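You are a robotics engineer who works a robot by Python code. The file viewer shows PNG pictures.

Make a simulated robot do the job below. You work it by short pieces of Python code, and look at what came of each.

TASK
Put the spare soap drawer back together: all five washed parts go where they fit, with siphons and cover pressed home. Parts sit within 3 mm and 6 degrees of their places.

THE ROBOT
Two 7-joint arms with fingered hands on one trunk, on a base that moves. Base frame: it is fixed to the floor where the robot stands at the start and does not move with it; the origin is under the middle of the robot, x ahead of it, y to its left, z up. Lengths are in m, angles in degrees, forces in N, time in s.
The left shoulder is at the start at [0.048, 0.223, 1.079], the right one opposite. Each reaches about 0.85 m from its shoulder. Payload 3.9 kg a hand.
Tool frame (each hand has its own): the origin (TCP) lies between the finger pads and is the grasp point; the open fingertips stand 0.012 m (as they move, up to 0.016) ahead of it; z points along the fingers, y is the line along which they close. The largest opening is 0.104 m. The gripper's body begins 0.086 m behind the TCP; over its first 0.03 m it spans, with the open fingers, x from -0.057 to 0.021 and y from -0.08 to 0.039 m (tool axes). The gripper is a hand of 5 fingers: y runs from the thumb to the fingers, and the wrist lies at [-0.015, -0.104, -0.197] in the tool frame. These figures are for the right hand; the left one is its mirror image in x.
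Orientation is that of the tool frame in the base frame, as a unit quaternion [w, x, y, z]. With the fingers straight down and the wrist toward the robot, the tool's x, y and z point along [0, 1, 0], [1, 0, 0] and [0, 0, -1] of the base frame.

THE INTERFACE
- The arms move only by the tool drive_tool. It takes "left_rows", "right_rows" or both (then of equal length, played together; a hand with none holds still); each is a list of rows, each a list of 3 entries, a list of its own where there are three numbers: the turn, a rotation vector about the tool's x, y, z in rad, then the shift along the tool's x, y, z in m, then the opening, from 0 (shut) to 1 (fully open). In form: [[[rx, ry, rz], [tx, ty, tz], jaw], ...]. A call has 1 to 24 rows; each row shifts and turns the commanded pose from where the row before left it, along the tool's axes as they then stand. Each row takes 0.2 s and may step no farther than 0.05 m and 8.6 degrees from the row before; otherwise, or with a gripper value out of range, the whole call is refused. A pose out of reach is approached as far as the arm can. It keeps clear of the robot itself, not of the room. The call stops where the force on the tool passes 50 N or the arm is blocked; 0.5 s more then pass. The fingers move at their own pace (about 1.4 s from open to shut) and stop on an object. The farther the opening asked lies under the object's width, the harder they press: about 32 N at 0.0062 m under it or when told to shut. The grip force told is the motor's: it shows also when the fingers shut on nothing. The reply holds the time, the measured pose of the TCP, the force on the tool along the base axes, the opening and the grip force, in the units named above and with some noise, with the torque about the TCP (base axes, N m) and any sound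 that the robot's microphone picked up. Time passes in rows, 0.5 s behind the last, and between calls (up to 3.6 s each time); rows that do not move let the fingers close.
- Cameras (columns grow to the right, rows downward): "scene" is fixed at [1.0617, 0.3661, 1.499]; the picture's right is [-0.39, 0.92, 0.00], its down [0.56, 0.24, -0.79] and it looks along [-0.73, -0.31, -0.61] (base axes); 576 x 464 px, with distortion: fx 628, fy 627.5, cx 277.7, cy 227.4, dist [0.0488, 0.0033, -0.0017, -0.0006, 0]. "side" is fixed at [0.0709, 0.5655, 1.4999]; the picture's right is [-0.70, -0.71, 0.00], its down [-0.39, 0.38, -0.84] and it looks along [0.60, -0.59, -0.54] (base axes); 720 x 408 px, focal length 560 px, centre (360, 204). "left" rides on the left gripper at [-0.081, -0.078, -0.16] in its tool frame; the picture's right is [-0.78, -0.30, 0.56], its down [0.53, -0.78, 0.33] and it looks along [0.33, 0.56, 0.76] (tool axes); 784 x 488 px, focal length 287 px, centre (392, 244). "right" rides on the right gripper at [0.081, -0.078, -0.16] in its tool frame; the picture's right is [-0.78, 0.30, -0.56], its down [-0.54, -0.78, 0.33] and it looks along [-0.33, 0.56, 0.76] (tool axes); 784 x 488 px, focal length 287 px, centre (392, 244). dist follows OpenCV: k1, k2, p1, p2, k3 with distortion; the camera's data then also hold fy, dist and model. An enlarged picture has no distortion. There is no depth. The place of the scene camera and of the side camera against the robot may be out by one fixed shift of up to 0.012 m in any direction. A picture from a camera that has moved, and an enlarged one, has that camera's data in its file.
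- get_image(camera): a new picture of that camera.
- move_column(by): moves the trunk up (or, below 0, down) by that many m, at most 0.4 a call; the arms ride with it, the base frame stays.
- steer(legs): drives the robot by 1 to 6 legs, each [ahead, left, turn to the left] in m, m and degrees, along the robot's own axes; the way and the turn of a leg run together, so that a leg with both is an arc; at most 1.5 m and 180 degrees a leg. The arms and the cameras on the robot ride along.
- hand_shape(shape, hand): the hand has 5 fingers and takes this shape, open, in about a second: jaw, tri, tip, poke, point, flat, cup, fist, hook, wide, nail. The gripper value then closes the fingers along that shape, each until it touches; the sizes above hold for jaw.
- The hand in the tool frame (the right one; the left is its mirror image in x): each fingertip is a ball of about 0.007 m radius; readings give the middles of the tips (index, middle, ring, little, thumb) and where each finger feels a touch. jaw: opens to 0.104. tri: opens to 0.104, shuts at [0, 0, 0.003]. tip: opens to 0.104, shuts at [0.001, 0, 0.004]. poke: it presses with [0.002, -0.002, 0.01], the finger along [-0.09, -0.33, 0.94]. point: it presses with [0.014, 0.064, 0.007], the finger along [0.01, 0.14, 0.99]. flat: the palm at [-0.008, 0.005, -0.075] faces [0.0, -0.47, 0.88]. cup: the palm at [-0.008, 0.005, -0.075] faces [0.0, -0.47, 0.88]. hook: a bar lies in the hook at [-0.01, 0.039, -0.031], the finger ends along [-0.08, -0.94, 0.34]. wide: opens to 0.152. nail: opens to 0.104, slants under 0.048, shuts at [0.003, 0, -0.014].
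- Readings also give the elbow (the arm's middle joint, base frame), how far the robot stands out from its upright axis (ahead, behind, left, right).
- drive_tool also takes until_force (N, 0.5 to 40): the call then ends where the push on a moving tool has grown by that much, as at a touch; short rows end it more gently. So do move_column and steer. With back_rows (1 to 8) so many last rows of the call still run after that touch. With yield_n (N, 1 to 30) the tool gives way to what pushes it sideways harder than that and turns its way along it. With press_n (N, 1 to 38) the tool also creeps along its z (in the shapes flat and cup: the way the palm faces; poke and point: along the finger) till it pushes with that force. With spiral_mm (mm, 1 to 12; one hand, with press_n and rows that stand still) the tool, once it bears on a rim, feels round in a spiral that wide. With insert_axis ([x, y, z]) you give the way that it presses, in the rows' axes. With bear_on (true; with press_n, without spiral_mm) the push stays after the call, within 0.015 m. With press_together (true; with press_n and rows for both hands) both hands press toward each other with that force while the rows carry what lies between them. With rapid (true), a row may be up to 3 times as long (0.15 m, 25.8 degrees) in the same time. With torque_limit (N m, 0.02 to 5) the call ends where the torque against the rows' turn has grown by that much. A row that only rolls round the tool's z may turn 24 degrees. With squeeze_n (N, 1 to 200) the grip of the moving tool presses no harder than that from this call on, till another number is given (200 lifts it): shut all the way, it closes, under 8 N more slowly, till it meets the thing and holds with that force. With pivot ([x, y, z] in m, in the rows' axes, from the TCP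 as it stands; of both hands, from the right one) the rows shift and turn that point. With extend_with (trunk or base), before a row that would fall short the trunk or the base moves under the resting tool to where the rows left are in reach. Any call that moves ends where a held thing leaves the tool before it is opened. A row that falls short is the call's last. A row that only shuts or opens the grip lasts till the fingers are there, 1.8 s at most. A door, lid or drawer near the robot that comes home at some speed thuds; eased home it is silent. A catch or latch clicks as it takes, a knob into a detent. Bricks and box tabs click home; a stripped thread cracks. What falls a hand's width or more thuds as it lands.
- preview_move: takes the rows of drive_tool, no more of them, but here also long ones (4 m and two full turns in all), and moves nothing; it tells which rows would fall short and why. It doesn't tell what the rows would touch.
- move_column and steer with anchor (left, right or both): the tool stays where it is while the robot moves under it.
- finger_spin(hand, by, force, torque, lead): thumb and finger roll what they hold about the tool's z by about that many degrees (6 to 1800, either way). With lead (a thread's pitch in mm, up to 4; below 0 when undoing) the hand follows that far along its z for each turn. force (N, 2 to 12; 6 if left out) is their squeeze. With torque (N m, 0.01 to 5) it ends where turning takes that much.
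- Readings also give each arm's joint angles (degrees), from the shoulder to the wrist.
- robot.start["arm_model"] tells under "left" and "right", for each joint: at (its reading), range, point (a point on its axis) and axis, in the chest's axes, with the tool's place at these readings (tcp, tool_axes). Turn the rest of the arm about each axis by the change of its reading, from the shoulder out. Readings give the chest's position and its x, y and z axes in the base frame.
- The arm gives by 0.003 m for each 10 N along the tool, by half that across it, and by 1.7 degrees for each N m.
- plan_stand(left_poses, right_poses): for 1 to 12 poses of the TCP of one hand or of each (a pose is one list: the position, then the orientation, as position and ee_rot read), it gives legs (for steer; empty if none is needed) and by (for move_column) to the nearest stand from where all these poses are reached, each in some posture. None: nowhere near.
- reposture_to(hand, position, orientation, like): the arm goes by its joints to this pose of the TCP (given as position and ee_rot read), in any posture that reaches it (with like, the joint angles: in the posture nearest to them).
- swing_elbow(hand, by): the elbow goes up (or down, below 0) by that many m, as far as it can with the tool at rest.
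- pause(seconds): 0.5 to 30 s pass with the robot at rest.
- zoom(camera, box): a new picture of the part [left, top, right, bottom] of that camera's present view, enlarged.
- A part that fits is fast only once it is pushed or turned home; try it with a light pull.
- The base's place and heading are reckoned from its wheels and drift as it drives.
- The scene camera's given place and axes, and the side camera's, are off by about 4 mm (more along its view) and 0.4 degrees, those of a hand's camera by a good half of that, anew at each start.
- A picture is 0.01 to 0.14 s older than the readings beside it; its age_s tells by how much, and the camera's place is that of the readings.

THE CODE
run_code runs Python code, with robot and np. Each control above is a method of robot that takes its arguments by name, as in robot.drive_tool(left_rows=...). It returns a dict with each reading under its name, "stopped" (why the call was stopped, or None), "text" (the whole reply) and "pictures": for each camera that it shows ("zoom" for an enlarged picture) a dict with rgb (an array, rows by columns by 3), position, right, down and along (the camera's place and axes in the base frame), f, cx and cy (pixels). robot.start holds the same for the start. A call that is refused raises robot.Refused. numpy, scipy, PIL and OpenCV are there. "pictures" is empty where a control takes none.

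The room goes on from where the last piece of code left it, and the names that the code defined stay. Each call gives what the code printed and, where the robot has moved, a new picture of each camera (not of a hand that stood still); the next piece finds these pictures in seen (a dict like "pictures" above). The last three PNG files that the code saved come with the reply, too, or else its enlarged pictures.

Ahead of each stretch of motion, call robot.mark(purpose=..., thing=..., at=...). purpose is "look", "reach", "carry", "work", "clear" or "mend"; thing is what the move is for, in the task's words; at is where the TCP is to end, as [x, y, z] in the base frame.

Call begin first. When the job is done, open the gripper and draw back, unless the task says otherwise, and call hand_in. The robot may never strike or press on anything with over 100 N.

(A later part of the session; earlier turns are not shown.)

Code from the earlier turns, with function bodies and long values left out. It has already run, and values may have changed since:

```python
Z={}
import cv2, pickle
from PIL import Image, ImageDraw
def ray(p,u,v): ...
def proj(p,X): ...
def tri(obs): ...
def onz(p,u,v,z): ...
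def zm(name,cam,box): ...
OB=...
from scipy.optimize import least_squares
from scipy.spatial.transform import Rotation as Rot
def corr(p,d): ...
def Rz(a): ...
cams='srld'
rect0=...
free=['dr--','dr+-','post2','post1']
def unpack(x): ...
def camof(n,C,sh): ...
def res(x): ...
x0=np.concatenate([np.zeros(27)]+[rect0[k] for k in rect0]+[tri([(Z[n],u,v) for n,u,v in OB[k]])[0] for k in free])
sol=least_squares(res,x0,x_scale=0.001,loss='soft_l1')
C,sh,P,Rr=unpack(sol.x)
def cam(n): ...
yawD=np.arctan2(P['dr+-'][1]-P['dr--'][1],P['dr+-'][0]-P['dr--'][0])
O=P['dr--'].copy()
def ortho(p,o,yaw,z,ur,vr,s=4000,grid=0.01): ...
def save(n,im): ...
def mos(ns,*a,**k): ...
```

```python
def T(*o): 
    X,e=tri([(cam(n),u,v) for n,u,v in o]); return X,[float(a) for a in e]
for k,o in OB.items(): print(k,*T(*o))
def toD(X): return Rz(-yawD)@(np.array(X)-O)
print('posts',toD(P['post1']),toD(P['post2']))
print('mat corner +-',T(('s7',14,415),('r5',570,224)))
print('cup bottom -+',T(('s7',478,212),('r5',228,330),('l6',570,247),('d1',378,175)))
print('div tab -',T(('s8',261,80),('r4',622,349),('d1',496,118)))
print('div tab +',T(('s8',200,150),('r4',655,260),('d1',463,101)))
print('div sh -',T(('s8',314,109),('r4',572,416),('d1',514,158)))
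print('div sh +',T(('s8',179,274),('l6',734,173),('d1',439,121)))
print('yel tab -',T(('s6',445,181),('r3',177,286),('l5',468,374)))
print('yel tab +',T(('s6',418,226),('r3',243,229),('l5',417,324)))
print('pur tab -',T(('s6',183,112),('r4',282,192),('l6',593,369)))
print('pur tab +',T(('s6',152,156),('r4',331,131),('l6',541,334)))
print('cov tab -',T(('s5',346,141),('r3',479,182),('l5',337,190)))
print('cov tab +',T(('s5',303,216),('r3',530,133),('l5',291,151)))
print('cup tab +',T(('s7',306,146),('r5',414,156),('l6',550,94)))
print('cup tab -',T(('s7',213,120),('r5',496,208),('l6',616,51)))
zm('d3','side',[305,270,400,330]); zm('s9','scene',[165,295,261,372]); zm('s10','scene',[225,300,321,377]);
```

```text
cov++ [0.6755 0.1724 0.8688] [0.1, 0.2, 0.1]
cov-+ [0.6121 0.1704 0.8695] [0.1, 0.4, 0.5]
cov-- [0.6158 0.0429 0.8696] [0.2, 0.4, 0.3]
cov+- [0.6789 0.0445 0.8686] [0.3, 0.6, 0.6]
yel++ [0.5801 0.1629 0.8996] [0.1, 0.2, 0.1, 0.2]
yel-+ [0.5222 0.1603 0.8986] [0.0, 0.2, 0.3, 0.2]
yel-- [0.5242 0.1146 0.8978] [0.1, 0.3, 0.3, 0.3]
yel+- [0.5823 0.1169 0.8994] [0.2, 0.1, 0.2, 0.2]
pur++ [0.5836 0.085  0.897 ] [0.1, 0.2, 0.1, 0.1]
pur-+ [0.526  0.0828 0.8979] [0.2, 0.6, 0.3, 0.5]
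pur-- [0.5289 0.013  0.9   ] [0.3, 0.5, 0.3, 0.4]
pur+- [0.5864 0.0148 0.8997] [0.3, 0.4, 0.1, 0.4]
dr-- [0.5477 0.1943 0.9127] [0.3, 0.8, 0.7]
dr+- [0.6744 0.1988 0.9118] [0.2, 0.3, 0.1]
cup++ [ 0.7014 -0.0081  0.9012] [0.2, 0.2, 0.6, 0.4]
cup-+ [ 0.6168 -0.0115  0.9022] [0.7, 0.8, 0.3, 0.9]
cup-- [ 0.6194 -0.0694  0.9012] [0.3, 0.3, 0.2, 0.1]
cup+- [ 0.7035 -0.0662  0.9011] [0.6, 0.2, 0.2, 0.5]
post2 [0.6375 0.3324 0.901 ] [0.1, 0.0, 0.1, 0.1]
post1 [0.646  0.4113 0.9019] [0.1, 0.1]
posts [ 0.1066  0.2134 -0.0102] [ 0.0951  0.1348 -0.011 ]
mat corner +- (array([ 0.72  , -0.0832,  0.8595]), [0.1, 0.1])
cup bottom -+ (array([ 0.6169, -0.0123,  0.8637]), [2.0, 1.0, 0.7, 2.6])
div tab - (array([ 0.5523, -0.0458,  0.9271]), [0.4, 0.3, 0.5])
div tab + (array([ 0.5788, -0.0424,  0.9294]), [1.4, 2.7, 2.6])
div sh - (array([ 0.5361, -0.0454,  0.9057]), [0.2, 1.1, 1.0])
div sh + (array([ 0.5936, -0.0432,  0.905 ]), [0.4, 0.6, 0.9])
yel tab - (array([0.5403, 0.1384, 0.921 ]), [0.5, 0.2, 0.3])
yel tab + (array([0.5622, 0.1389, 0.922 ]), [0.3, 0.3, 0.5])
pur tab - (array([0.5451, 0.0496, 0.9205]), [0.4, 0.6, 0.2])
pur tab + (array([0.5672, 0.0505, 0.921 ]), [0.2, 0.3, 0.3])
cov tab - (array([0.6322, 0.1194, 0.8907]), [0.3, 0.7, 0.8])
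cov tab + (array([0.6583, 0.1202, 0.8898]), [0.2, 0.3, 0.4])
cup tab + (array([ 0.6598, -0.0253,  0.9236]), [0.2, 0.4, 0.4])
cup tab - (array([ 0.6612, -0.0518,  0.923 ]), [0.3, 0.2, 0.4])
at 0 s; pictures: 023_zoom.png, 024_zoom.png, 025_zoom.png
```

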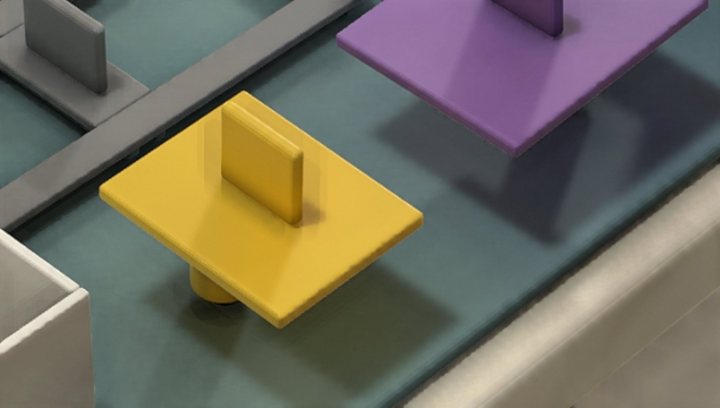

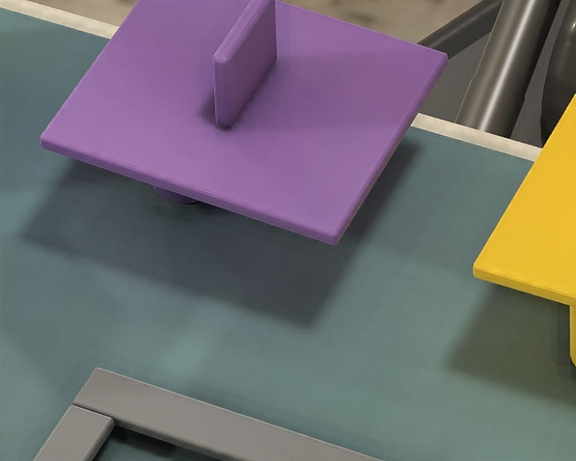

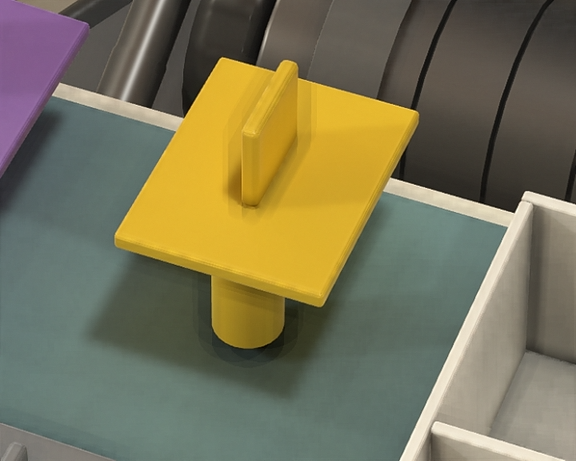

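```python
print(T(('s10',248,321),('d3',217,283)))
for z in (0.860,0.862):
    print(z,'yel',onz(cam('s10'),248,321,z),onz(cam('s10'),212,321,z),onz(cam('s10'),284,321,z),'pur',onz(cam('s9'),181,179,z))
print('drawer floor', T(('s3',113,289),('l4',461,212)))
print('drawer floor2', T(('r2',208,144),('l4',137,243)))
print('drawer bottom', T(('r2',260,467),('l4',587,346)))
print('rib tops', toD(T(('r2',158,204),('l4',283,281),('s3',343,249))[0]), toD(T(('r2',179,216),('l4',298,269),('s3',319,241))[0]))
print('rib tops', toD(T(('r2',26,276),('l4',371,406),('s3',393,110))[0]), toD(T(('r2',49,289),('l4',389,394),('s3',371,104))[0]))
print('liq wall', toD(T(('l3',452,167),('s4',152,266))[0]))
save('o1.png',ortho(cam('s5'),Rr['cov'][:3],Rr['cov'][3],0.869,(-0.05,0.05),(-0.08,0.08),s=6000))
save('o2.png',ortho(cam('r3'),Rr['cov'][:3],Rr['cov'][3],0.869,(-0.05,0.05),(-0.08,0.08),s=6000))
save('o3.png',ortho(cam('l5'),Rr['cov'][:3],Rr['cov'][3],0.869,(-0.05,0.05),(-0.08,0.08),s=6000))
```

```text
(array([0.5656, 0.14  , 0.866 ]), [0.9, 0.9])
0.86 yel [0.5605 0.1369 0.86  ] [0.5636 0.1297 0.86  ] [0.5573 0.1441 0.86  ] pur [0.553 0.027 0.86 ]
0.862 yel [0.562  0.1376 0.862 ] [0.5652 0.1305 0.862 ] [0.5589 0.1448 0.862 ] pur [0.5546 0.0281 0.862 ]
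drawer floor (array([0.6103, 0.1997, 0.8633]), [0.2, 0.2])
drawer floor2 (array([0.6685, 0.3102, 0.8657]), [0.1, 0.1])
drawer bottom (array([0.5466, 0.1947, 0.8626]), [0.1, 0.1])
rib tops [ 0.059   0.0696 -0.0034] [ 0.0593  0.0627 -0.003 ]
rib tops [ 0.0049  0.0693 -0.0028] [ 0.005   0.0625 -0.0028]
liq wall [ 0.0567  0.1488 -0.0065]
at 0 s; pictures: o1.png, o2.png, o3.png
```

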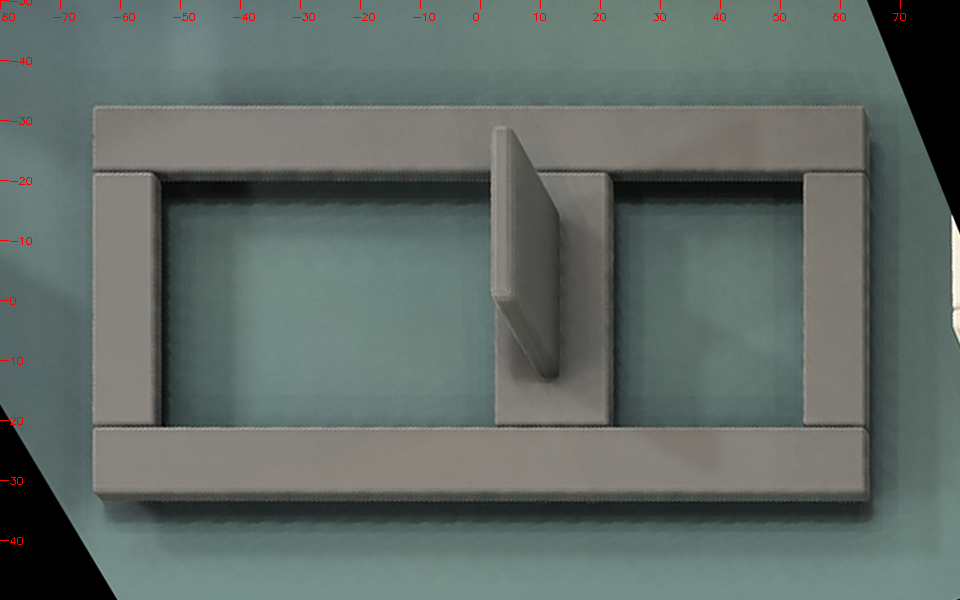

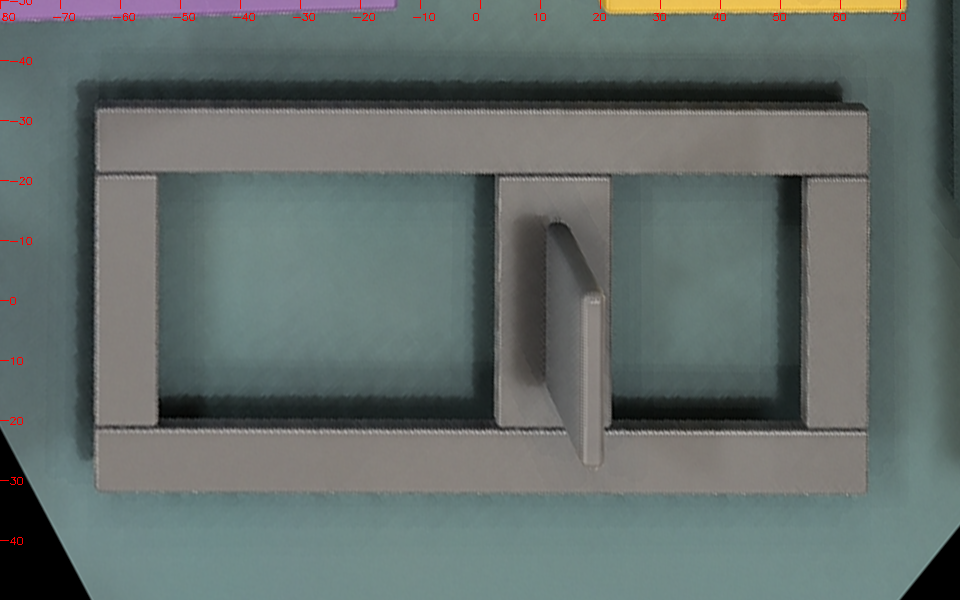

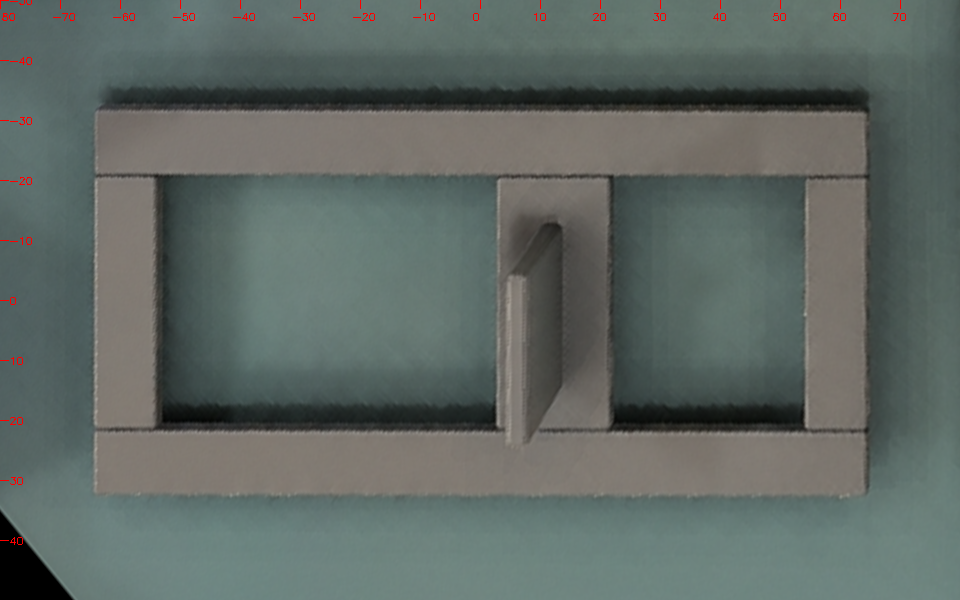

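```python
def fromD(u,v,z): 
    X=O+Rz(yawD)@np.array([u,v,0]);X[2]=z;return X
def Rdown(a):  # tool y at heading a (deg), fingers down
    a=np.radians(a);y=np.array([np.cos(a),np.sin(a),0]);z=np.array([0,0,-1.]);return np.stack([np.cross(y,z),y,z],1)
def quat(R): q=Rot.from_matrix(R).as_quat();return [q[3],q[0],q[1],q[2]]
def Rq(q): return Rot.from_quat([q[1],q[2],q[3],q[0]]).as_matrix()
pick={'yel':[0.5513,0.1386,0.915],'pur':[0.556,0.050,0.915],'cov':[0.6453,0.1198,0.884],'div':[0.565,-0.0445,0.921],'cup':[0.6605,-0.0385,0.917]}
place={'yel':fromD(0.0954,0.2142,0.921),'pur':fromD(0.0954,0.151,0.921),'cov':fromD(0.0954,0.1886,0.93),'div':fromD(0.032,0.066,0.924),'cup':fromD(0.032,0.1942,0.92)}
print(place)
for hand,a in (('left',-88),('left',92),('right',92)):
    ps=[]
    for k in pick:
        ps.append(list(pick[k])+quat(Rdown(2 if k=='cup' else a)))
        ps.append(list(place[k]+[0,0,0.03])+quat(Rdown(a)))
    r=robot.plan_stand(**{hand+'_poses':[[float(v) for v in p] for p in ps]}); print(hand,a,r['text'])
print('red post',onz(robot.start['pictures']['scene'],468,275,0))
print('base edge',[onz(robot.start['pictures']['right'],u,v,0.2) for u,v in ((125,413),(190,450),(40,432))],[onz(robot.start['pictures']['left'],u,v,0.2) for u,v in ((690,440),(720,405))])
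```

```text
{'yel': array([0.6348, 0.4117, 0.921 ]), 'pur': array([0.6372, 0.3485, 0.921 ]), 'cov': array([0.6358, 0.3861, 0.93  ]), 'div': array([0.5769, 0.2613, 0.924 ]), 'cup': array([0.5722, 0.3894, 0.92  ])}
left -88 legs: [[0.225, 0.0, 0.0]]
by: 0.0
left 92 legs: [[0.075, -0.075, 0.0], [0.0, 0.0, -15.0]]
by: 0.0
right 92 legs: [[0.225, 0.225, 0.0]]
by: 0.0
red post [-0.7374  0.3401  0.    ]
base edge [array([0.2684, 0.0432, 0.2   ]), array([ 0.2348, -0.1438,  0.2   ]), array([0.1925, 0.1637, 0.2   ])] [array([0.2285, 0.1664, 0.2   ]), array([0.2767, 0.0622, 0.2   ])]
at 0 s; pictures: scene, side
```

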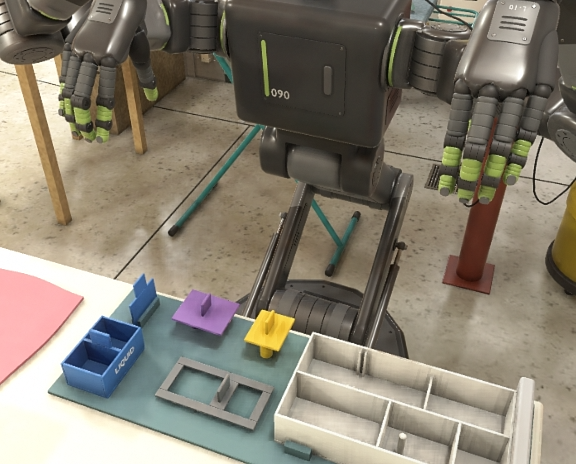

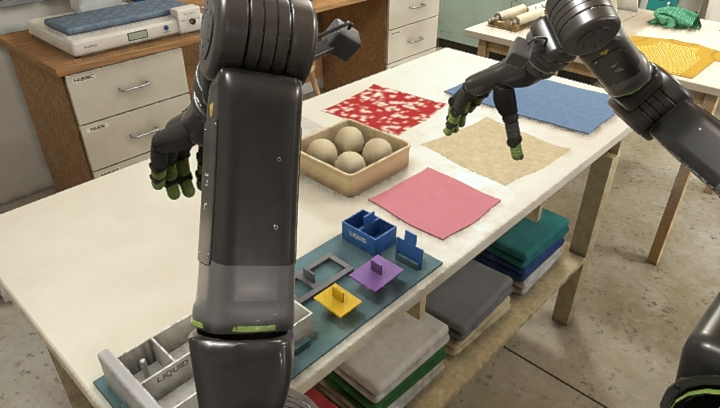

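```python
AM=robot.start['arm_model']
def fk(hand,q,chest,full=False):
    m=AM[hand];R=np.eye(3);t=np.zeros(3);pts=[]
    for i in range(7):
        p=np.array(m['point'][i]);a=np.array(m['axis'][i]);a=a/np.linalg.norm(a)
        pts.append(R@p+t)
        Ri=Rot.from_rotvec(a*np.radians(q[i]-m['at'][i])).as_matrix()
        t=t+R@(p-Ri@p);R=R@Ri
    cp,cA=chest
    X=cp+cA@(R@np.array(m['tcp'])+t);Rt=cA@R@np.array(m['tool_axes']).T
    if full: return X,Rt,[cp+cA@p for p in pts]
    return X,Rt
ch0=(np.array(robot.start['chest position']),np.array(robot.start['chest axes']).T)
print(fk('left',robot.start['left_joint angles'],ch0,True))
def ik(hand,X,R,chest,q0,w=0.002):
    rg=np.array(AM[hand]['range']);mid=rg.mean(1);hr=(rg[:,1]-rg[:,0])/2
    def f(q):
        x,r=fk(hand,q,chest)
        return np.concatenate([(x-X)*10,Rot.from_matrix(r@R.T).as_rotvec(),0.02*((q-mid)/hr)**3,w*(q-q0)/60])
    s=least_squares(f,np.clip(q0,rg[:,0]+.1,rg[:,1]-.1),bounds=(rg[:,0],rg[:,1]))
    x,r=fk(hand,s.x,chest)
    return s.x,np.linalg.norm(x-X)*1000,np.degrees(np.linalg.norm(Rot.from_matrix(r@R.T).as_rotvec()))
def evalopt(hand,a,dx,dy,dz=0,th=0,acup=2):
    ch=(Rz(np.radians(th))@ch0[0]+[dx,dy,dz],Rz(np.radians(th))@ch0[1]);q=np.array(robot.start[hand+'_joint angles'])
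    print(hand,a,dx,dy,dz,th)
    for k in pick:
        for nm,X,R in (('pick',np.array(pick[k]),Rdown(acup if k=='cup' else a)),('plc',place[k]+[0,0,0.02],Rdown(a))):
            q,e,er=ik(hand,X,R,ch,q); print('  ',k,nm,np.round(q),round(e,1),round(er,1),fk(hand,q,ch,True)[2][3].round(2))
evalopt('left',-88,0.15,0); evalopt('left',92,0.12,0); evalopt('right',92,0.15,0.22)
```

```text
(array([0.5085, 0.3236, 1.1799]), array([[-0.0008,  1.    , -0.0004],
       [ 1.    ,  0.0009,  0.001 ],
       [ 0.001 , -0.0004, -1.    ]]), [array([0.048 , 0.1531, 1.0777]), array([0.048 , 0.2226, 1.0777]), array([0.1143, 0.2946, 1.0878]), array([0.2761, 0.4533, 1.1277]), array([0.3261, 0.4266, 1.2086]), array([0.4041, 0.3384, 1.3772]), array([0.4372, 0.3384, 1.3333])])
left -88 0.15 0 0 0
   yel pick [ 84.  56. -66. 116. 106. -72. -30.] 0.0 0.0 [0.39 0.48 1.04]
   yel plc [ 96.  66. -76.  70. 122. -96. -79.] 0.0 0.0 [0.35 0.51 1.08]
   pur pick [ 88.  42. -72. 114.  99. -68. -18.] 0.0 0.0 [0.45 0.43 1.04]
   pur plc [ 93.  64. -73.  80. 121. -91. -69.] 0.0 0.0 [0.36 0.51 1.07]
   cov pick [ 84.  43. -70.  94. 104. -73. -41.] 0.0 0.0 [0.44 0.43 1.02]
   cov plc [ 97.  65. -76.  74. 122. -94. -74.] 0.0 0.0 [0.35 0.51 1.08]
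   div pick [ 92.  26. -76. 105.  94. -66.  -9.] 0.0 0.0 [0.5  0.35 1.05]
   div plc [ 88.  68. -66. 104. 119. -82. -51.] 0.0 0.0 [0.34 0.52 1.06]
   cup pick [111.  12. -98. 100.  65. -83.  93.] 0.0 0.0 [0.51 0.27 1.15]
   cup plc [ 90.  77. -70.  90. 124. -92. -71.] 0.0 0.0 [0.29 0.54 1.07]
left 92 0.12 0 0 0
   yel pick [ 132.   13. -126.  104.  111.  -96.  166.] 0.0 0.0 [0.44 0.28 1.25]
   yel plc [ 124.   51. -117.   92.   76. -106.  125.] 0.0 0.0 [0.37 0.47 1.17]
   pur pick [ 130.   -1. -122.   91.  118.  -98.  167.] 0.0 0.0 [0.45 0.2  1.24]
   pur plc [ 126.   43. -121.   93.   84. -105.  134.] 0.0 0.0 [0.39 0.43 1.19]
   cov pick [ 119.    8. -122.   80.  101. -101.  154.] 0.0 0.0 [0.48 0.25 1.19]
   cov plc [ 126.   48. -119.   92.   80. -106.  128.] 0.0 0.0 [0.38 0.45 1.18]
   div pick [ 124.  -15. -117.   71.  118. -106.  165.] 0.0 0.0 [0.45 0.12 1.21]
   div plc [ 134.   34. -126.  107.   98. -103.  152.] 0.0 0.0 [0.4  0.39 1.23]
   cup pick [109.  11. -97.  93.  64. -81.  88.] 0.0 0.0 [0.49 0.27 1.14]
   cup plc [ 129.   57. -120.  108.   80. -110.  135.] 0.0 0.0 [0.34 0.49 1.17]
right 92 0.15 0.22 0 0
   yel pick [ 150.   32. -147.  131.  -92.    9. -172.] 8.4 19.7 [ 0.38 -0.17  1.29]
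   yel plc [ 111.    2.  -97.   84.  -90.   44. -172.] 6.9 18.6 [0.52 0.   1.15]
   pur pick [ 151.   50. -147.  136. -100.   26. -172.] 13.9 28.3 [ 0.34 -0.25  1.25]
   pur plc [ 113.   12.  -99.   94.  -90.   43. -172.] 7.1 19.3 [ 0.51 -0.05  1.16]
   cov pick [ 139.   31. -147.  117. -100.    7. -172.] 9.7 25.7 [ 0.42 -0.16  1.25]
   cov plc [ 111.    6.  -96.   88.  -90.   46. -172.] 7.1 18.9 [ 0.52 -0.02  1.15]
   div pick [ 154.   63. -147.  136. -104.   45. -172.] 21.8 41.5 [ 0.3  -0.29  1.2 ]
   div plc [ 111.   28.  -93.  112.  -90.   52. -172.] 6.2 15.6 [ 0.49 -0.14  1.14]
   cup pick [ 103.   64.  -89.  117. -115.   71. -124.] 0.0 0.0 [ 0.36 -0.29  1.09]
   cup plc [ 107.    7.  -91.   95.  -90.   51. -172.] 4.3 11.3 [ 0.52 -0.02  1.13]
at 0 s; pictures: none, as the robot has not moved
```

```python
pl=robot.start['pictures']['left'];pr=robot.start['pictures']['right']
print('table edge',onz(cam('l4'),700,440,0.85),onz(cam('r4'),200,385,0.85))
print('bin',[onz(pl,u,v,z) for u,v,z in ((513,410,0.2),(490,365,0.2),(423,448,0.2),(513,410,0.0))])
print('leg',onz(pl,547,356,0),onz(pr,95,278,0))
print('shelf',onz(pr,250,325,0.25),onz(pr,250,325,0.4))
for dz in (0,0.06):
  ch=(ch0[0]+[0.15,0,dz],ch0[1]);q=np.array([88,68,-66,104,119,-82,-51.])
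  for X,a in ((pick['cup']+np.array([0,0,.06]),2),(pick['cup'],2),([0.64,0.05,1.0],20),([0.6,0.2,1.0],55),(place['cup']+[0,0,0.06],92),(place['cup'],92)):
    q,e,er=ik('left',np.array(X),Rdown(a),ch,q); print(dz,a,np.round(q),round(e,1),round(er,1),fk('left',q,ch,True)[2][3].round(2))
```

```text
table edge [0.5064 0.1843 0.85  ] [0.5089 0.0445 0.85  ]
bin [array([0.4158, 0.5468, 0.2   ]), array([0.5659, 0.5512, 0.2   ]), array([0.4026, 0.9217, 0.2   ]), array([0.4127, 0.5997, 0.    ])]
leg [0.5376 0.3828 0.    ] [0.5446 0.3664 0.    ]
shelf [ 0.5716 -0.1026  0.25  ] [ 0.5464 -0.0889  0.4   ]
0 2 [119.  12. -97.  97.  73. -83.  89.] 0.0 0.0 [0.5  0.27 1.19]
0 2 [111.  12. -99. 100.  65. -82.  93.] 0.0 0.0 [0.51 0.27 1.15]
0 20 [ 128.   21. -103.  107.   81.  -89.  103.] 0.0 0.0 [0.47 0.32 1.23]
0 55 [ 138.   36. -114.  117.   90. -100.  126.] 0.0 0.0 [0.41 0.4  1.25]
0 92 [ 138.   59. -122.  113.   84. -114.  135.] 0.0 0.0 [0.34 0.5  1.19]
0 92 [ 127.   61. -119.  116.   78. -111.  139.] 0.0 0.0 [0.35 0.5  1.16]
0.06 2 [111.  12. -98. 100.  65. -83.  93.] 0.0 0.0 [0.51 0.27 1.21]
0.06 2 [102.  12. -99. 100.  55. -83.  95.] 0.0 0.0 [0.52 0.27 1.16]
0.06 20 [ 121.   21. -105.  110.   73.  -88.  109.] 0.0 0.0 [0.49 0.32 1.26]
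0.06 55 [ 130.   36. -116.  120.   83.  -98.  132.] 0.0 0.0 [0.44 0.4  1.28]
0.06 92 [ 127.   61. -119.  116.   78. -111.  139.] 0.0 0.0 [0.35 0.5  1.22]
0.06 92 [ 115.   62. -115.  116.   71. -108.  142.] 0.0 0.0 [0.36 0.5  1.18]
at 0 s; pictures: none, as the robot has not moved
```

```python
ST={'last':robot.start}
def upd(r,show=True):
    ST['last']=r
    if show:
        print('t',r['time_s'],'stop',r['stopped'],'pos',r['left_position'],'rot',np.round(np.degrees(Rot.from_matrix(Rq(r['left_ee_rot'])@Rdown(-88).T).as_rotvec()),2),'F',r['left_ft_force'],'T',r['left_ft_torque'],'w',r['left_width'],'grip',r['left_finger_force'],'q',r['left_joint angles'])
    return r
def pose(hand='left'):
    r=ST['last'];return np.array(r[hand+'_position']),Rq(r[hand+'_ee_rot'])
robot.mark(purpose='reach',thing='yellow siphon',at=[0.65,0.325,1.18])
r=upd(robot.steer(legs=[[0.14,0,0]])); print(r['text'])
r=upd(robot.hand_shape(shape='tri',hand='left')); print(r['text'])
```

```text
t 1.9 stop None pos [0.6511, 0.3242, 1.1766] rot [ 0.12  0.38 88.  ] F [0.1, 0.3, 0.6] T [0.02, 0.01, 0.0] w 0.1036 grip 0.0 q [106.2, 46.9, -41.1, 88.3, 68.2, -115.3, 28.2]
time_s: 1.9
left_position: [0.6511, 0.3242, 1.1766]
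left_ee_rot: [-0.001, 0.707, 0.707, -0.003]
left_ft_force: [0.1, 0.3, 0.6]
left_ft_torque: [0.02, 0.01, 0.0]
left_width: 0.1036
left_finger_force: 0.0
left_shape: jaw
left_fingertips: [[-0.0057, 0.0576, 0.003], [0.0109, 0.0593, 0.0045], [0.0282, 0.0603, -0.0004], [0.0432, 0.0574, -0.0187], [-0.0004, -0.0587, 0.0023]]
left_joint angles: [106.2, 46.9, -41.1, 88.3, 68.2, -115.3, 28.2]
left_elbow: [0.4179, 0.4566, 1.1263]
right_position: [0.6167, -0.0886, 1.1219]
right_ee_rot: [-0.001, 0.707, 0.708, -0.003]
right_ft_force: [-0.1, 0.0, -0.3]
right_ft_torque: [-0.01, 0.01, 0.0]
right_width: 0.104
right_finger_force: 0.0
right_shape: jaw
right_fingertips: [[0.0059, 0.0577, 0.002], [-0.0108, 0.0587, 0.0037], [-0.0284, 0.0599, 0.0007], [-0.0436, 0.0578, -0.0186], [-0.0004, -0.059, 0.0023]]
right_joint angles: [108.8, 26.2, -56.8, 103.9, -109.1, 114.7, -113.3]
right_elbow: [0.4823, -0.3519, 1.1444]
trunk travel left (down, up): [-0.2, 0.191]
robot x, y, heading: [0.1401, 0.0021, 0.1]
stands out: [0.589, 0.414, 0.533, 0.425]
chest position: [0.1515, 0.002, 1.0835]
chest axes: [[0.9909, 0.0003, -0.1344], [-0.0004, 1.0, -0.0009], [0.1344, 0.001, 0.9909]]
t 2.8 stop None pos [0.6504, 0.3247, 1.1785] rot [-0.    0.25 88.  ] F [0.0, 0.6, 0.0] T [0.0, -0.03, 0.04] w 0.102 grip 0.1 q [106.2, 46.9, -41.1, 88.4, 68.2, -115.2, 28.3]
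time_s: 2.8
left_position: [0.6504, 0.3247, 1.1785]
left_ee_rot: [0.0, 0.707, 0.707, -0.002]
left_ft_force: [0.0, 0.6, 0.0]
left_ft_torque: [0.0, -0.03, 0.04]
left_width: 0.102
left_finger_force: 0.1
left_shape: tri
left_fingertips: [[-0.0085, 0.058, 0.0032], [0.0084, 0.0585, 0.0041], [0.0248, -0.0069, -0.0529], [0.0356, -0.0093, -0.057], [-0.0004, -0.0587, 0.0023]]
left_joint angles: [106.2, 46.9, -41.1, 88.4, 68.2, -115.2, 28.3]
left_elbow: [0.4179, 0.4566, 1.1263]
right_position: [0.6176, -0.0878, 1.1225]
right_ee_rot: [0.0, 0.707, 0.708, -0.001]
right_ft_force: [-0.7, 0.3, -0.7]
right_ft_torque: [-0.04, -0.01, -0.01]
right_width: 0.104
right_finger_force: 0.2
right_shape: jaw
right_fingertips: [[0.0059, 0.0577, 0.002], [-0.0108, 0.0587, 0.0037], [-0.0284, 0.0599, 0.0007], [-0.0436, 0.0578, -0.0186], [-0.0004, -0.059, 0.0023]]
right_joint angles: [108.8, 26.2, -56.8, 103.9, -109.2, 114.7, -113.3]
right_elbow: [0.4823, -0.3519, 1.1444]
trunk travel left (down, up): [-0.2, 0.191]
robot x, y, heading: [0.1401, 0.0021, 0.1]
stands out: [0.587, 0.414, 0.533, 0.425]
chest position: [0.1489, 0.0013, 1.083]
chest axes: [[0.9911, 0.0003, -0.1331], [-0.0005, 1.0, -0.0009], [0.1331, 0.001, 0.9911]]
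at 3 s; pictures: scene, right, left, side
```

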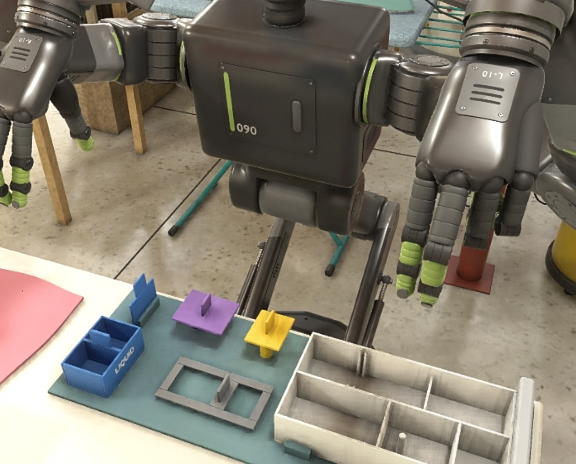

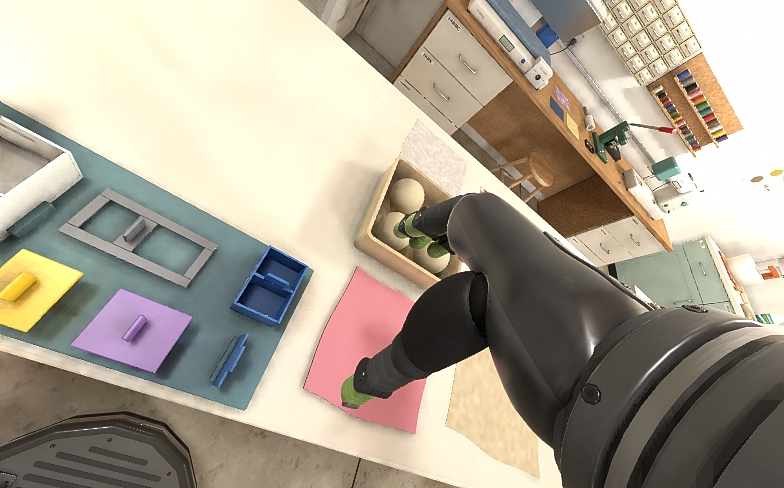

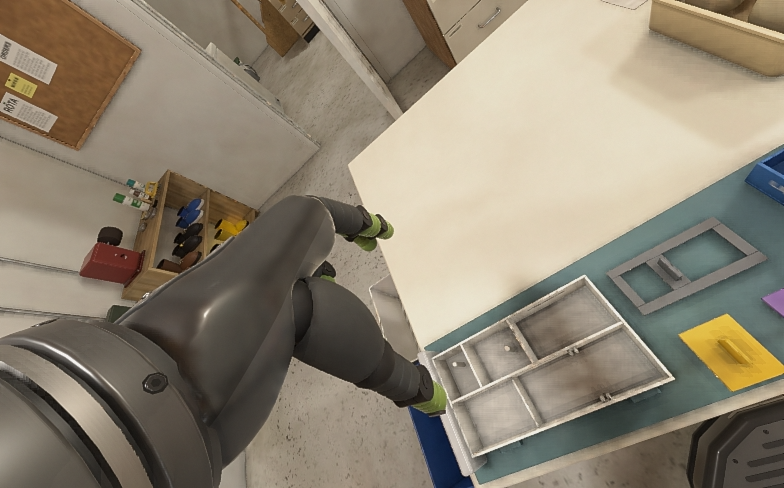

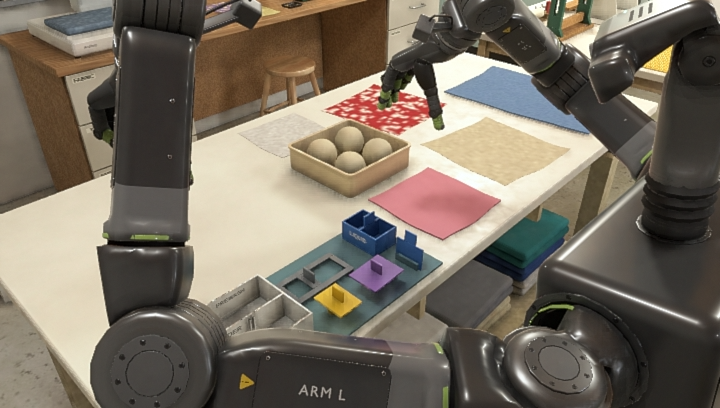

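```python
TP={}  # tool pose at each picture
def zmk(name,c,box):
    r=robot.zoom(camera=c,box=[int(round(b)) for b in box]);Z[name]=r['pictures']['zoom']
    if c in('left','right'):
        h=r if c+'_position' in r else ST['last']
        TP[name]=(np.array(h[c+'_position']),Rq(h[c+'_ee_rot']))
    return r
r=zmk('l7','left',[425,325,575,465]); print(r.keys(), r['text'])
zmk('l8','left',[530,265,690,420]); zmk('l9','left',[600,210,784,400]);
for n in ('l7','l8','l9'): print(Z[n]['position'],Z[n]['along'],Z[n]['right'])
```

```text
dict_keys(['stopped', 'text', '3.49 times; it has an f, cx and cy of its own', 'pictures']) 3.49 times; it has an f, cx and cy of its own
[0.572  0.2456 1.3397] [ 0.5533  0.3331 -0.7635] [-0.2961 -0.7781 -0.554 ]
[0.572  0.2456 1.3397] [ 0.5533  0.3331 -0.7635] [-0.2961 -0.7781 -0.554 ]
[0.572  0.2456 1.3397] [ 0.5533  0.3331 -0.7635] [-0.2961 -0.7781 -0.554 ]
at 3 s; pictures: 033_zoom.png, 034_zoom.png, 035_zoom.png
```

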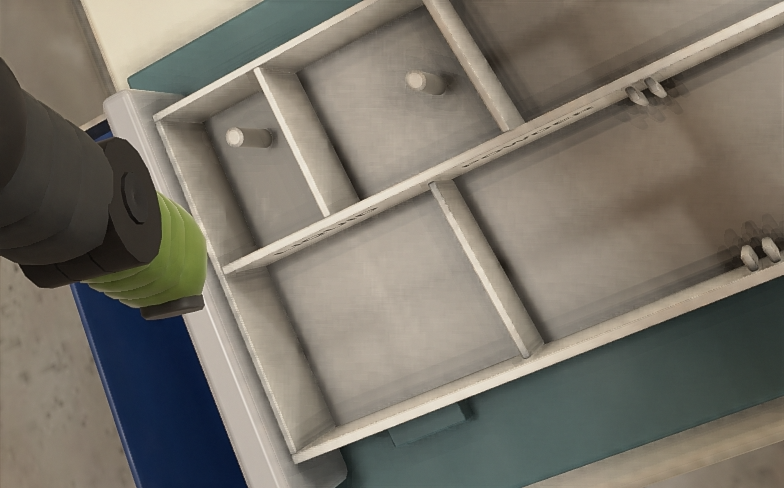

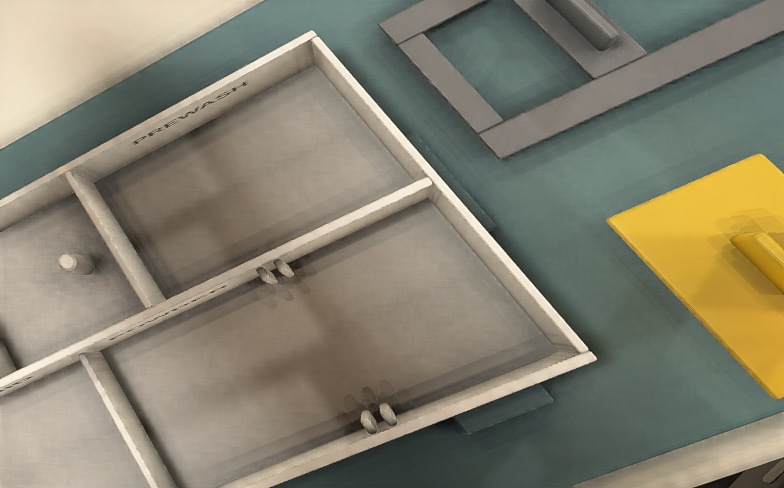

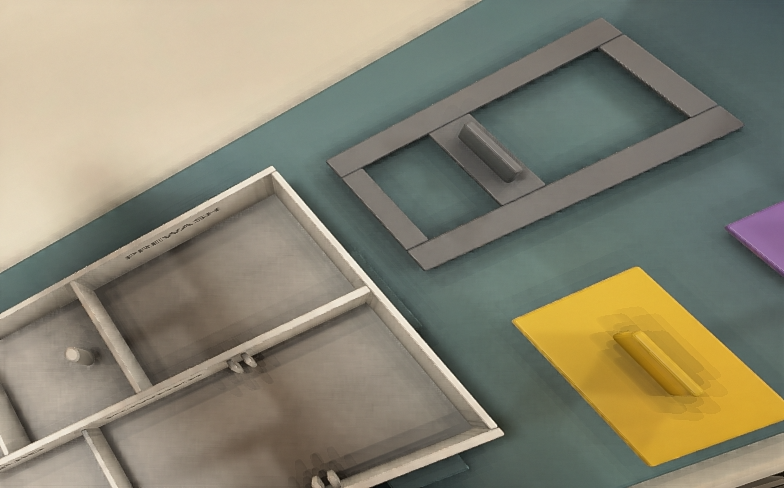

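```python
R0=Rdown(0)
HE=np.concatenate([R0.T@C['l'][:3],R0.T@C['l'][3:]])  # hand-eye correction in tool axes
def lcam(n):
    Rt=TP[n][1]; return corr(Z[n],np.concatenate([Rt@HE[:3],Rt@HE[3:]]))
for n,u,v,X in (('l9',327,161,P['cov++']),('l9',425,268,P['cov-+']),('l9',743,124,P['cov--']),('l9',601,17,P['cov+-']),('l9',513,320,P['yel++']),('l9',637,267,P['yel+-']),('l9',650,466,P['yel-+']),('l8',596,359,fromD(-0.001,0.0003,0.912)),('l8',312,31,fromD(0.1284,0.0003,0.912)),('l7',233,137,P['post1']),('l7',414,80,P['post2']),('l7',155,117,fromD(0.1284,0.241,0.912)),('l7',295,462,fromD(-0.001,0.241,0.912))):
    print(n,(onz(lcam(n),u,v,X[2])-X)*1000)
def rows_from(p0,R0_,poses,jaws):
    rows=[];p,R=np.array(p0),R0_
    for (q,S),j in zip(poses,jaws):
        rows.append([[float(a) for a in Rot.from_matrix(R.T@S).as_rotvec()],[float(a) for a in R.T@(q-p)],float(j)]);p,R=q,S
    return rows
from scipy.interpolate import BSpline
def path(p0,R0_,ctrl,R1,n,rspan=(0,1),ease=0.6):
    # smooth Bezier through control points, evenly paced with soft start and end
    pts=np.array([p0]+list(ctrl),float);k=len(pts)-1
    from math import comb
    ts=np.linspace(0,1,400);B=sum(comb(k,i)*((1-ts)**(k-i)*ts**i)[:,None]*pts[i] for i in range(k+1))
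    L=np.concatenate([[0],np.cumsum(np.linalg.norm(np.diff(B,axis=0),axis=1))]);L=L/L[-1] if L[-1]>1e-9 else ts
    t=np.arange(1,n+1)/n;s=(1-ease)*t+ease*(3*t*t-2*t**3)
    rv=Rot.from_matrix(R0_.T@R1).as_rotvec();out=[]
    for a in s:
        f=np.clip((a-rspan[0])/(rspan[1]-rspan[0]),0,1)
        out.append((np.array([np.interp(a,L,B[:,j]) for j in range(3)]),R0_@Rot.from_rotvec(rv*f).as_matrix()))
    return out
def chk(rows): return 'n %d max step %.3f rot %.1f'%(len(rows),max(np.linalg.norm(r[1]) for r in rows),max(np.degrees(np.linalg.norm(r[0])) for r in rows))
pL,RL=pose('left');pR,RR=pose('right')
HD=-90+np.degrees(yawD)
tgt=np.array([0.5513,0.1386,0.955])
n=16
pa=path(pL,RL,[[0.57,0.16,1.10],tgt],Rdown(HD),n,rspan=(0,0.97))
rowsL=rows_from(pL,RL,pa,np.linspace(0.95,0.28,n))
pb=path(pR,RR,[[0.55,-0.33,1.08]],RR,10); pb+= [pb[-1]]*6
rowsR=rows_from(pR,RR,pb,[1]*n)
print(chk(rowsL),chk(rowsR))
print(robot.preview_move(left_rows=rowsL,right_rows=rowsR)['text'])
```

```text
l9 [-3.082 -1.454  0.   ]
l9 [-2.3347 -1.7366  0.    ]
l9 [-3.1099 -1.8837  0.    ]
l9 [-3.0265 -2.2988  0.    ]
l9 [-3.0625 -1.6747  0.    ]
l9 [-3.4998 -1.6039  0.    ]
l9 [-3.1944 -0.8458  0.    ]
l8 [-3.1838 -1.2348  0.    ]
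l8 [-3.3441 -1.1025  0.    ]
l7 [-2.2323  0.0914  0.    ]
l7 [-2.5505 -0.6416  0.    ]
l7 [-4.098 -1.997  0.   ]
l7 [-2.8558 -1.0897  0.    ]
n 16 max step 0.026 rot 7.3 n 16 max step 0.033 rot 0.0
every row is in reach
left fingertips at the last pose, as now bent (base frame): [[0.543, 0.08, 0.953], [0.561, 0.08, 0.952], [0.575, 0.146, 1.008], [0.586, 0.149, 1.013], [0.548, 0.198, 0.954]]
right fingertips at the last pose, as now bent (base frame): [[0.605, -0.325, 1.077], [0.606, -0.342, 1.076], [0.606, -0.359, 1.08], [0.604, -0.374, 1.099], [0.488, -0.332, 1.078]]
at 3 s; pictures: scene, side
```

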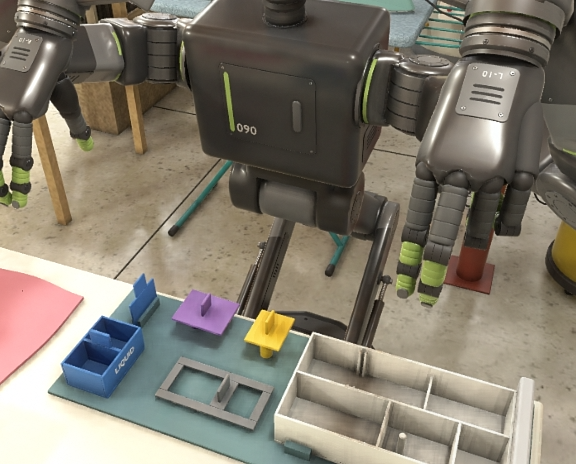

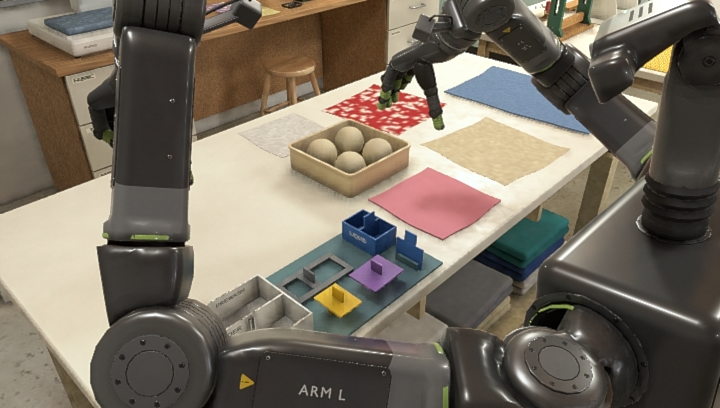

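```python
OFF=np.array([-0.003,-0.0014,0])
tgt=np.array([0.5513,0.1386,0.952])+OFF
pa=path(pL,RL,[[0.57,0.16,1.10],tgt],Rdown(HD),n,rspan=(0,0.97))
rowsL=rows_from(pL,RL,pa,np.linspace(0.95,0.28,n))
robot.mark(purpose='reach',thing='yellow siphon',at=[float(a) for a in tgt])
r=upd(robot.drive_tool(left_rows=rowsL,right_rows=rowsR)); print(tgt,r['text'])
```

```text
t 7.1 stop None pos [0.5472, 0.1388, 0.9532] rot [ 0.23  0.   -0.05] F [-0.4, -0.5, 0.2] T [0.02, 0.05, 0.0] w 0.029 grip 0.0 q [76.3, 49.1, -48.8, 113.8, 103.7, -85.0, -25.6]
[0.5483 0.1372 0.952 ] time_s: 7.1
left_position: [0.5472, 0.1388, 0.9532]
left_ee_rot: [-0.002, 1.0, 0.017, 0.0]
left_ft_force: [-0.4, -0.5, 0.2]
left_ft_torque: [0.02, 0.05, 0.0]
left_width: 0.029
left_finger_force: 0.0
left_shape: tri
left_fingertips: [[-0.0098, 0.0226, 0.0047], [0.0096, 0.0208, 0.0042], [0.0253, -0.007, -0.0548], [0.0359, -0.0083, -0.0621], [0.0002, -0.0225, 0.0031]]
left_joint angles: [76.3, 49.1, -48.8, 113.8, 103.7, -85.0, -25.6]
left_elbow: [0.4029, 0.4611, 1.0114]
right_position: [0.5498, -0.3309, 1.0799]
right_ee_rot: [-0.001, 0.707, 0.707, -0.001]
right_ft_force: [0.8, 0.4, -0.8]
right_ft_torque: [-0.01, -0.01, 0.01]
right_width: 0.104
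right_finger_force: 0.1
right_shape: jaw
right_fingertips: [[0.0059, 0.0577, 0.002], [-0.0108, 0.0587, 0.0037], [-0.0284, 0.0599, 0.0007], [-0.0436, 0.0578, -0.0186], [-0.0004, -0.059, 0.0023]]
right_joint angles: [111.2, 76.1, -63.2, 120.6, -92.5, 96.5, -136.9]
right_elbow: [0.2771, -0.5382, 1.1104]
left joints allow a turn about the tool's z of: [160.0, -210.0]
right joints allow a turn about the tool's z of: [130.0, -30.0]
trunk travel left (down, up): [-0.2, 0.191]
robot x, y, heading: [0.1401, 0.0021, 0.1]
stands out: [0.486, 0.414, 0.539, 0.609]
chest position: [0.1484, 0.0004, 1.0847]
chest axes: [[0.9915, 0.0005, -0.13], [-0.0005, 1.0, 0.0006], [0.13, -0.0005, 0.9915]]
at 7 s; pictures: scene, right, left, side
```

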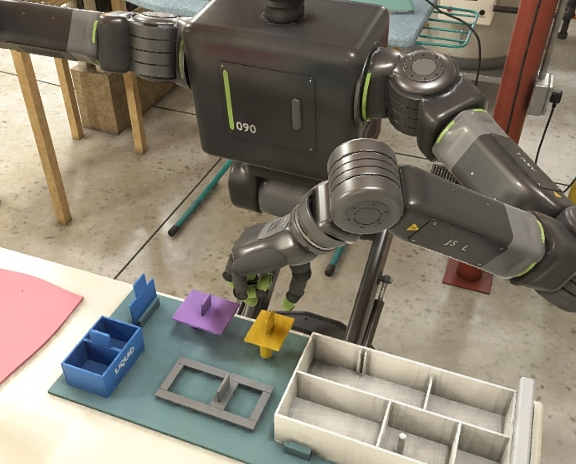

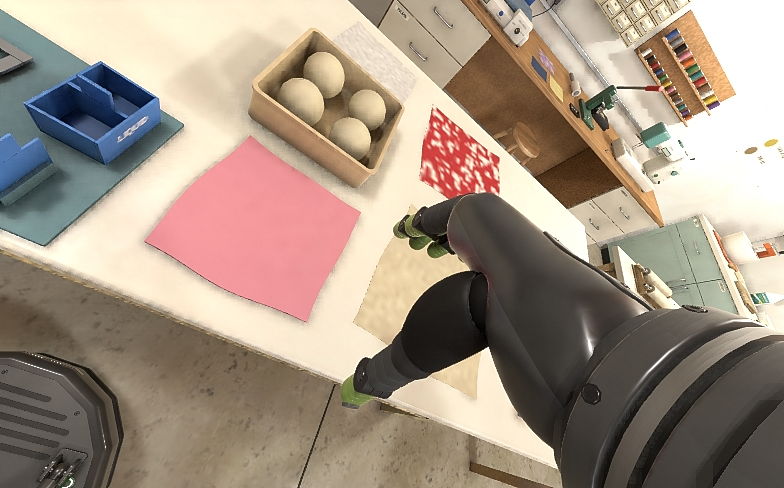

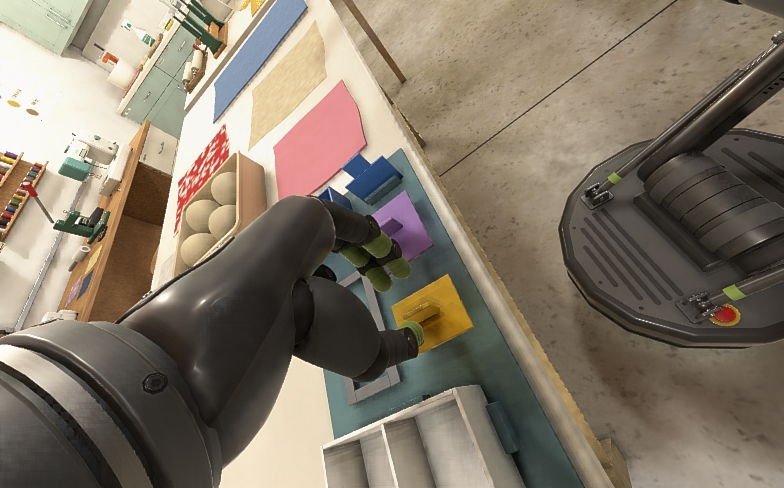

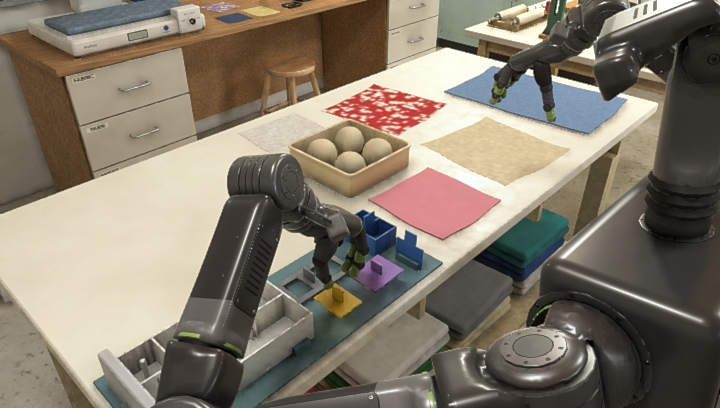

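```python
zmk('l10','left',[345,225,490,365]); zmk('s11','scene',[220,270,320,370]); zmk('d4','side',[290,240,410,325]);
```

```text
at 7 s; pictures: 040_zoom.png, 041_zoom.png, 042_zoom.png
```

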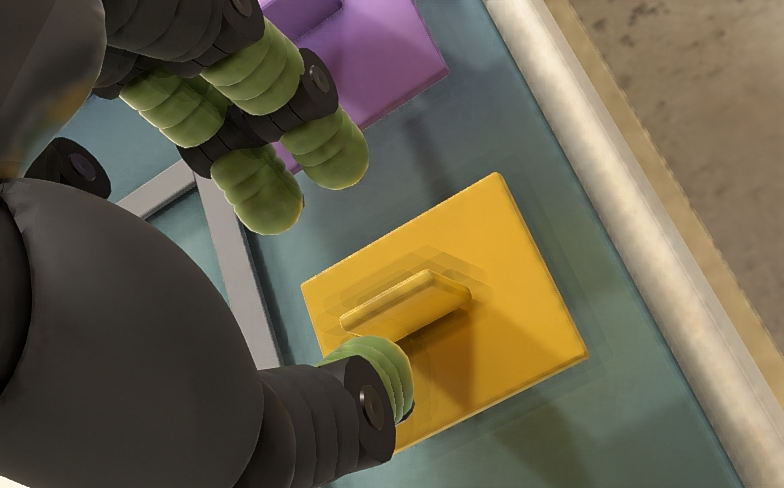

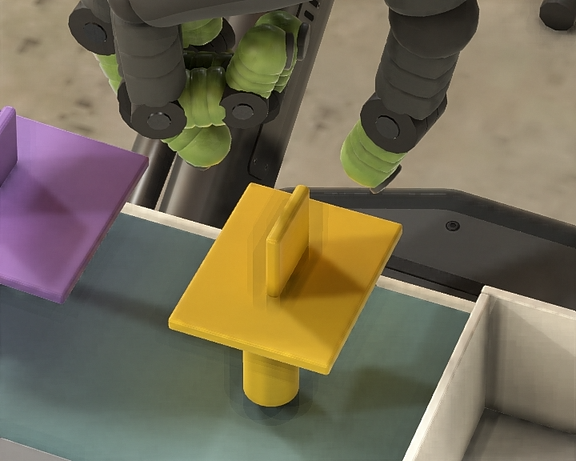

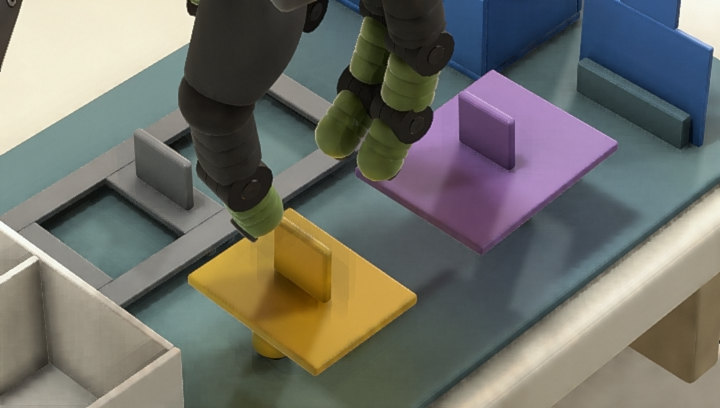

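```python
pL,RL=pose()
tips=np.array(ST['last']['left_fingertips'])
print('tips base',(pL+tips@RL.T)[[0,1,4]])
print('thumb W',T(('s11',368,162),('d4',257,214)))
print('middle W',T(('s11',204,141),('d4',338,135)))
print('proj tips l10',proj(lcam('l10'),pL+tips@RL.T)[[0,1,4]])
YC={k:T(*OB[k])[0] for k in OB}
for u,v,k in ((301,285,'yel+-'),(497,173,'yel--'),(586,353,'yel-+'),(448,70,'pur-+')):
    print(k,(onz(lcam('l10'),u,v,YC[k][2])-YC[k])*1000)
print('tab',onz(lcam('l10'),343,319,0.922),onz(lcam('l10'),428,273,0.921))
def draw(p,segs=(),pts=(),name='o1.png',col=(255,0,0)):
    im=np.ascontiguousarray(p['rgb']).copy()
    for a,b in segs:
        uv=proj(p,np.array([a,b]))*16;cv2.line(im,tuple(uv[0].round().astype(int).tolist()),tuple(uv[1].round().astype(int).tolist()),col,1,cv2.LINE_AA,4)
    for X,r in pts:
        uv=proj(p,X)[0];d=np.linalg.norm(np.array(X)-p['position']);cv2.circle(im,tuple((uv*16).round().astype(int).tolist()),int(16*r*p['f']/d),col,1,cv2.LINE_AA,4)
    if name: save(name,im)
    return im
tw=[(x-OFF,0.007) for x in (pL+tips@RL.T)[[0,1,4]]]
draw(cam('s11'),pts=tw,name='o1.png');draw(cam('d4'),pts=tw,name='o2.png');draw(lcam('l10'),pts=[(x+OFF,r) for x,r in tw],name='o3.png');
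```

```text
tips base [[0.5382 0.1159 0.9484]
 [0.5575 0.1184 0.9489]
 [0.5466 0.1613 0.9502]]
thumb W (array([0.5473, 0.1601, 0.9453]), [0.2, 0.2])
middle W (array([0.5576, 0.1166, 0.9453]), [0.0, 0.0])
proj tips l10 [[336.9309 144.3696]
 [265.467  198.1477]
 [367.4627 373.92  ]]
yel+- [0.6369 0.3887 0.    ]
yel-- [-0.0716  1.1206  0.    ]
yel-+ [-0.1874  1.5366  0.    ]
pur-+ [-1.16    1.7761  0.    ]
tab [0.5626 0.1392 0.922 ] [0.5403 0.1386 0.921 ]
at 7 s; pictures: o1.png, o2.png, o3.png
```

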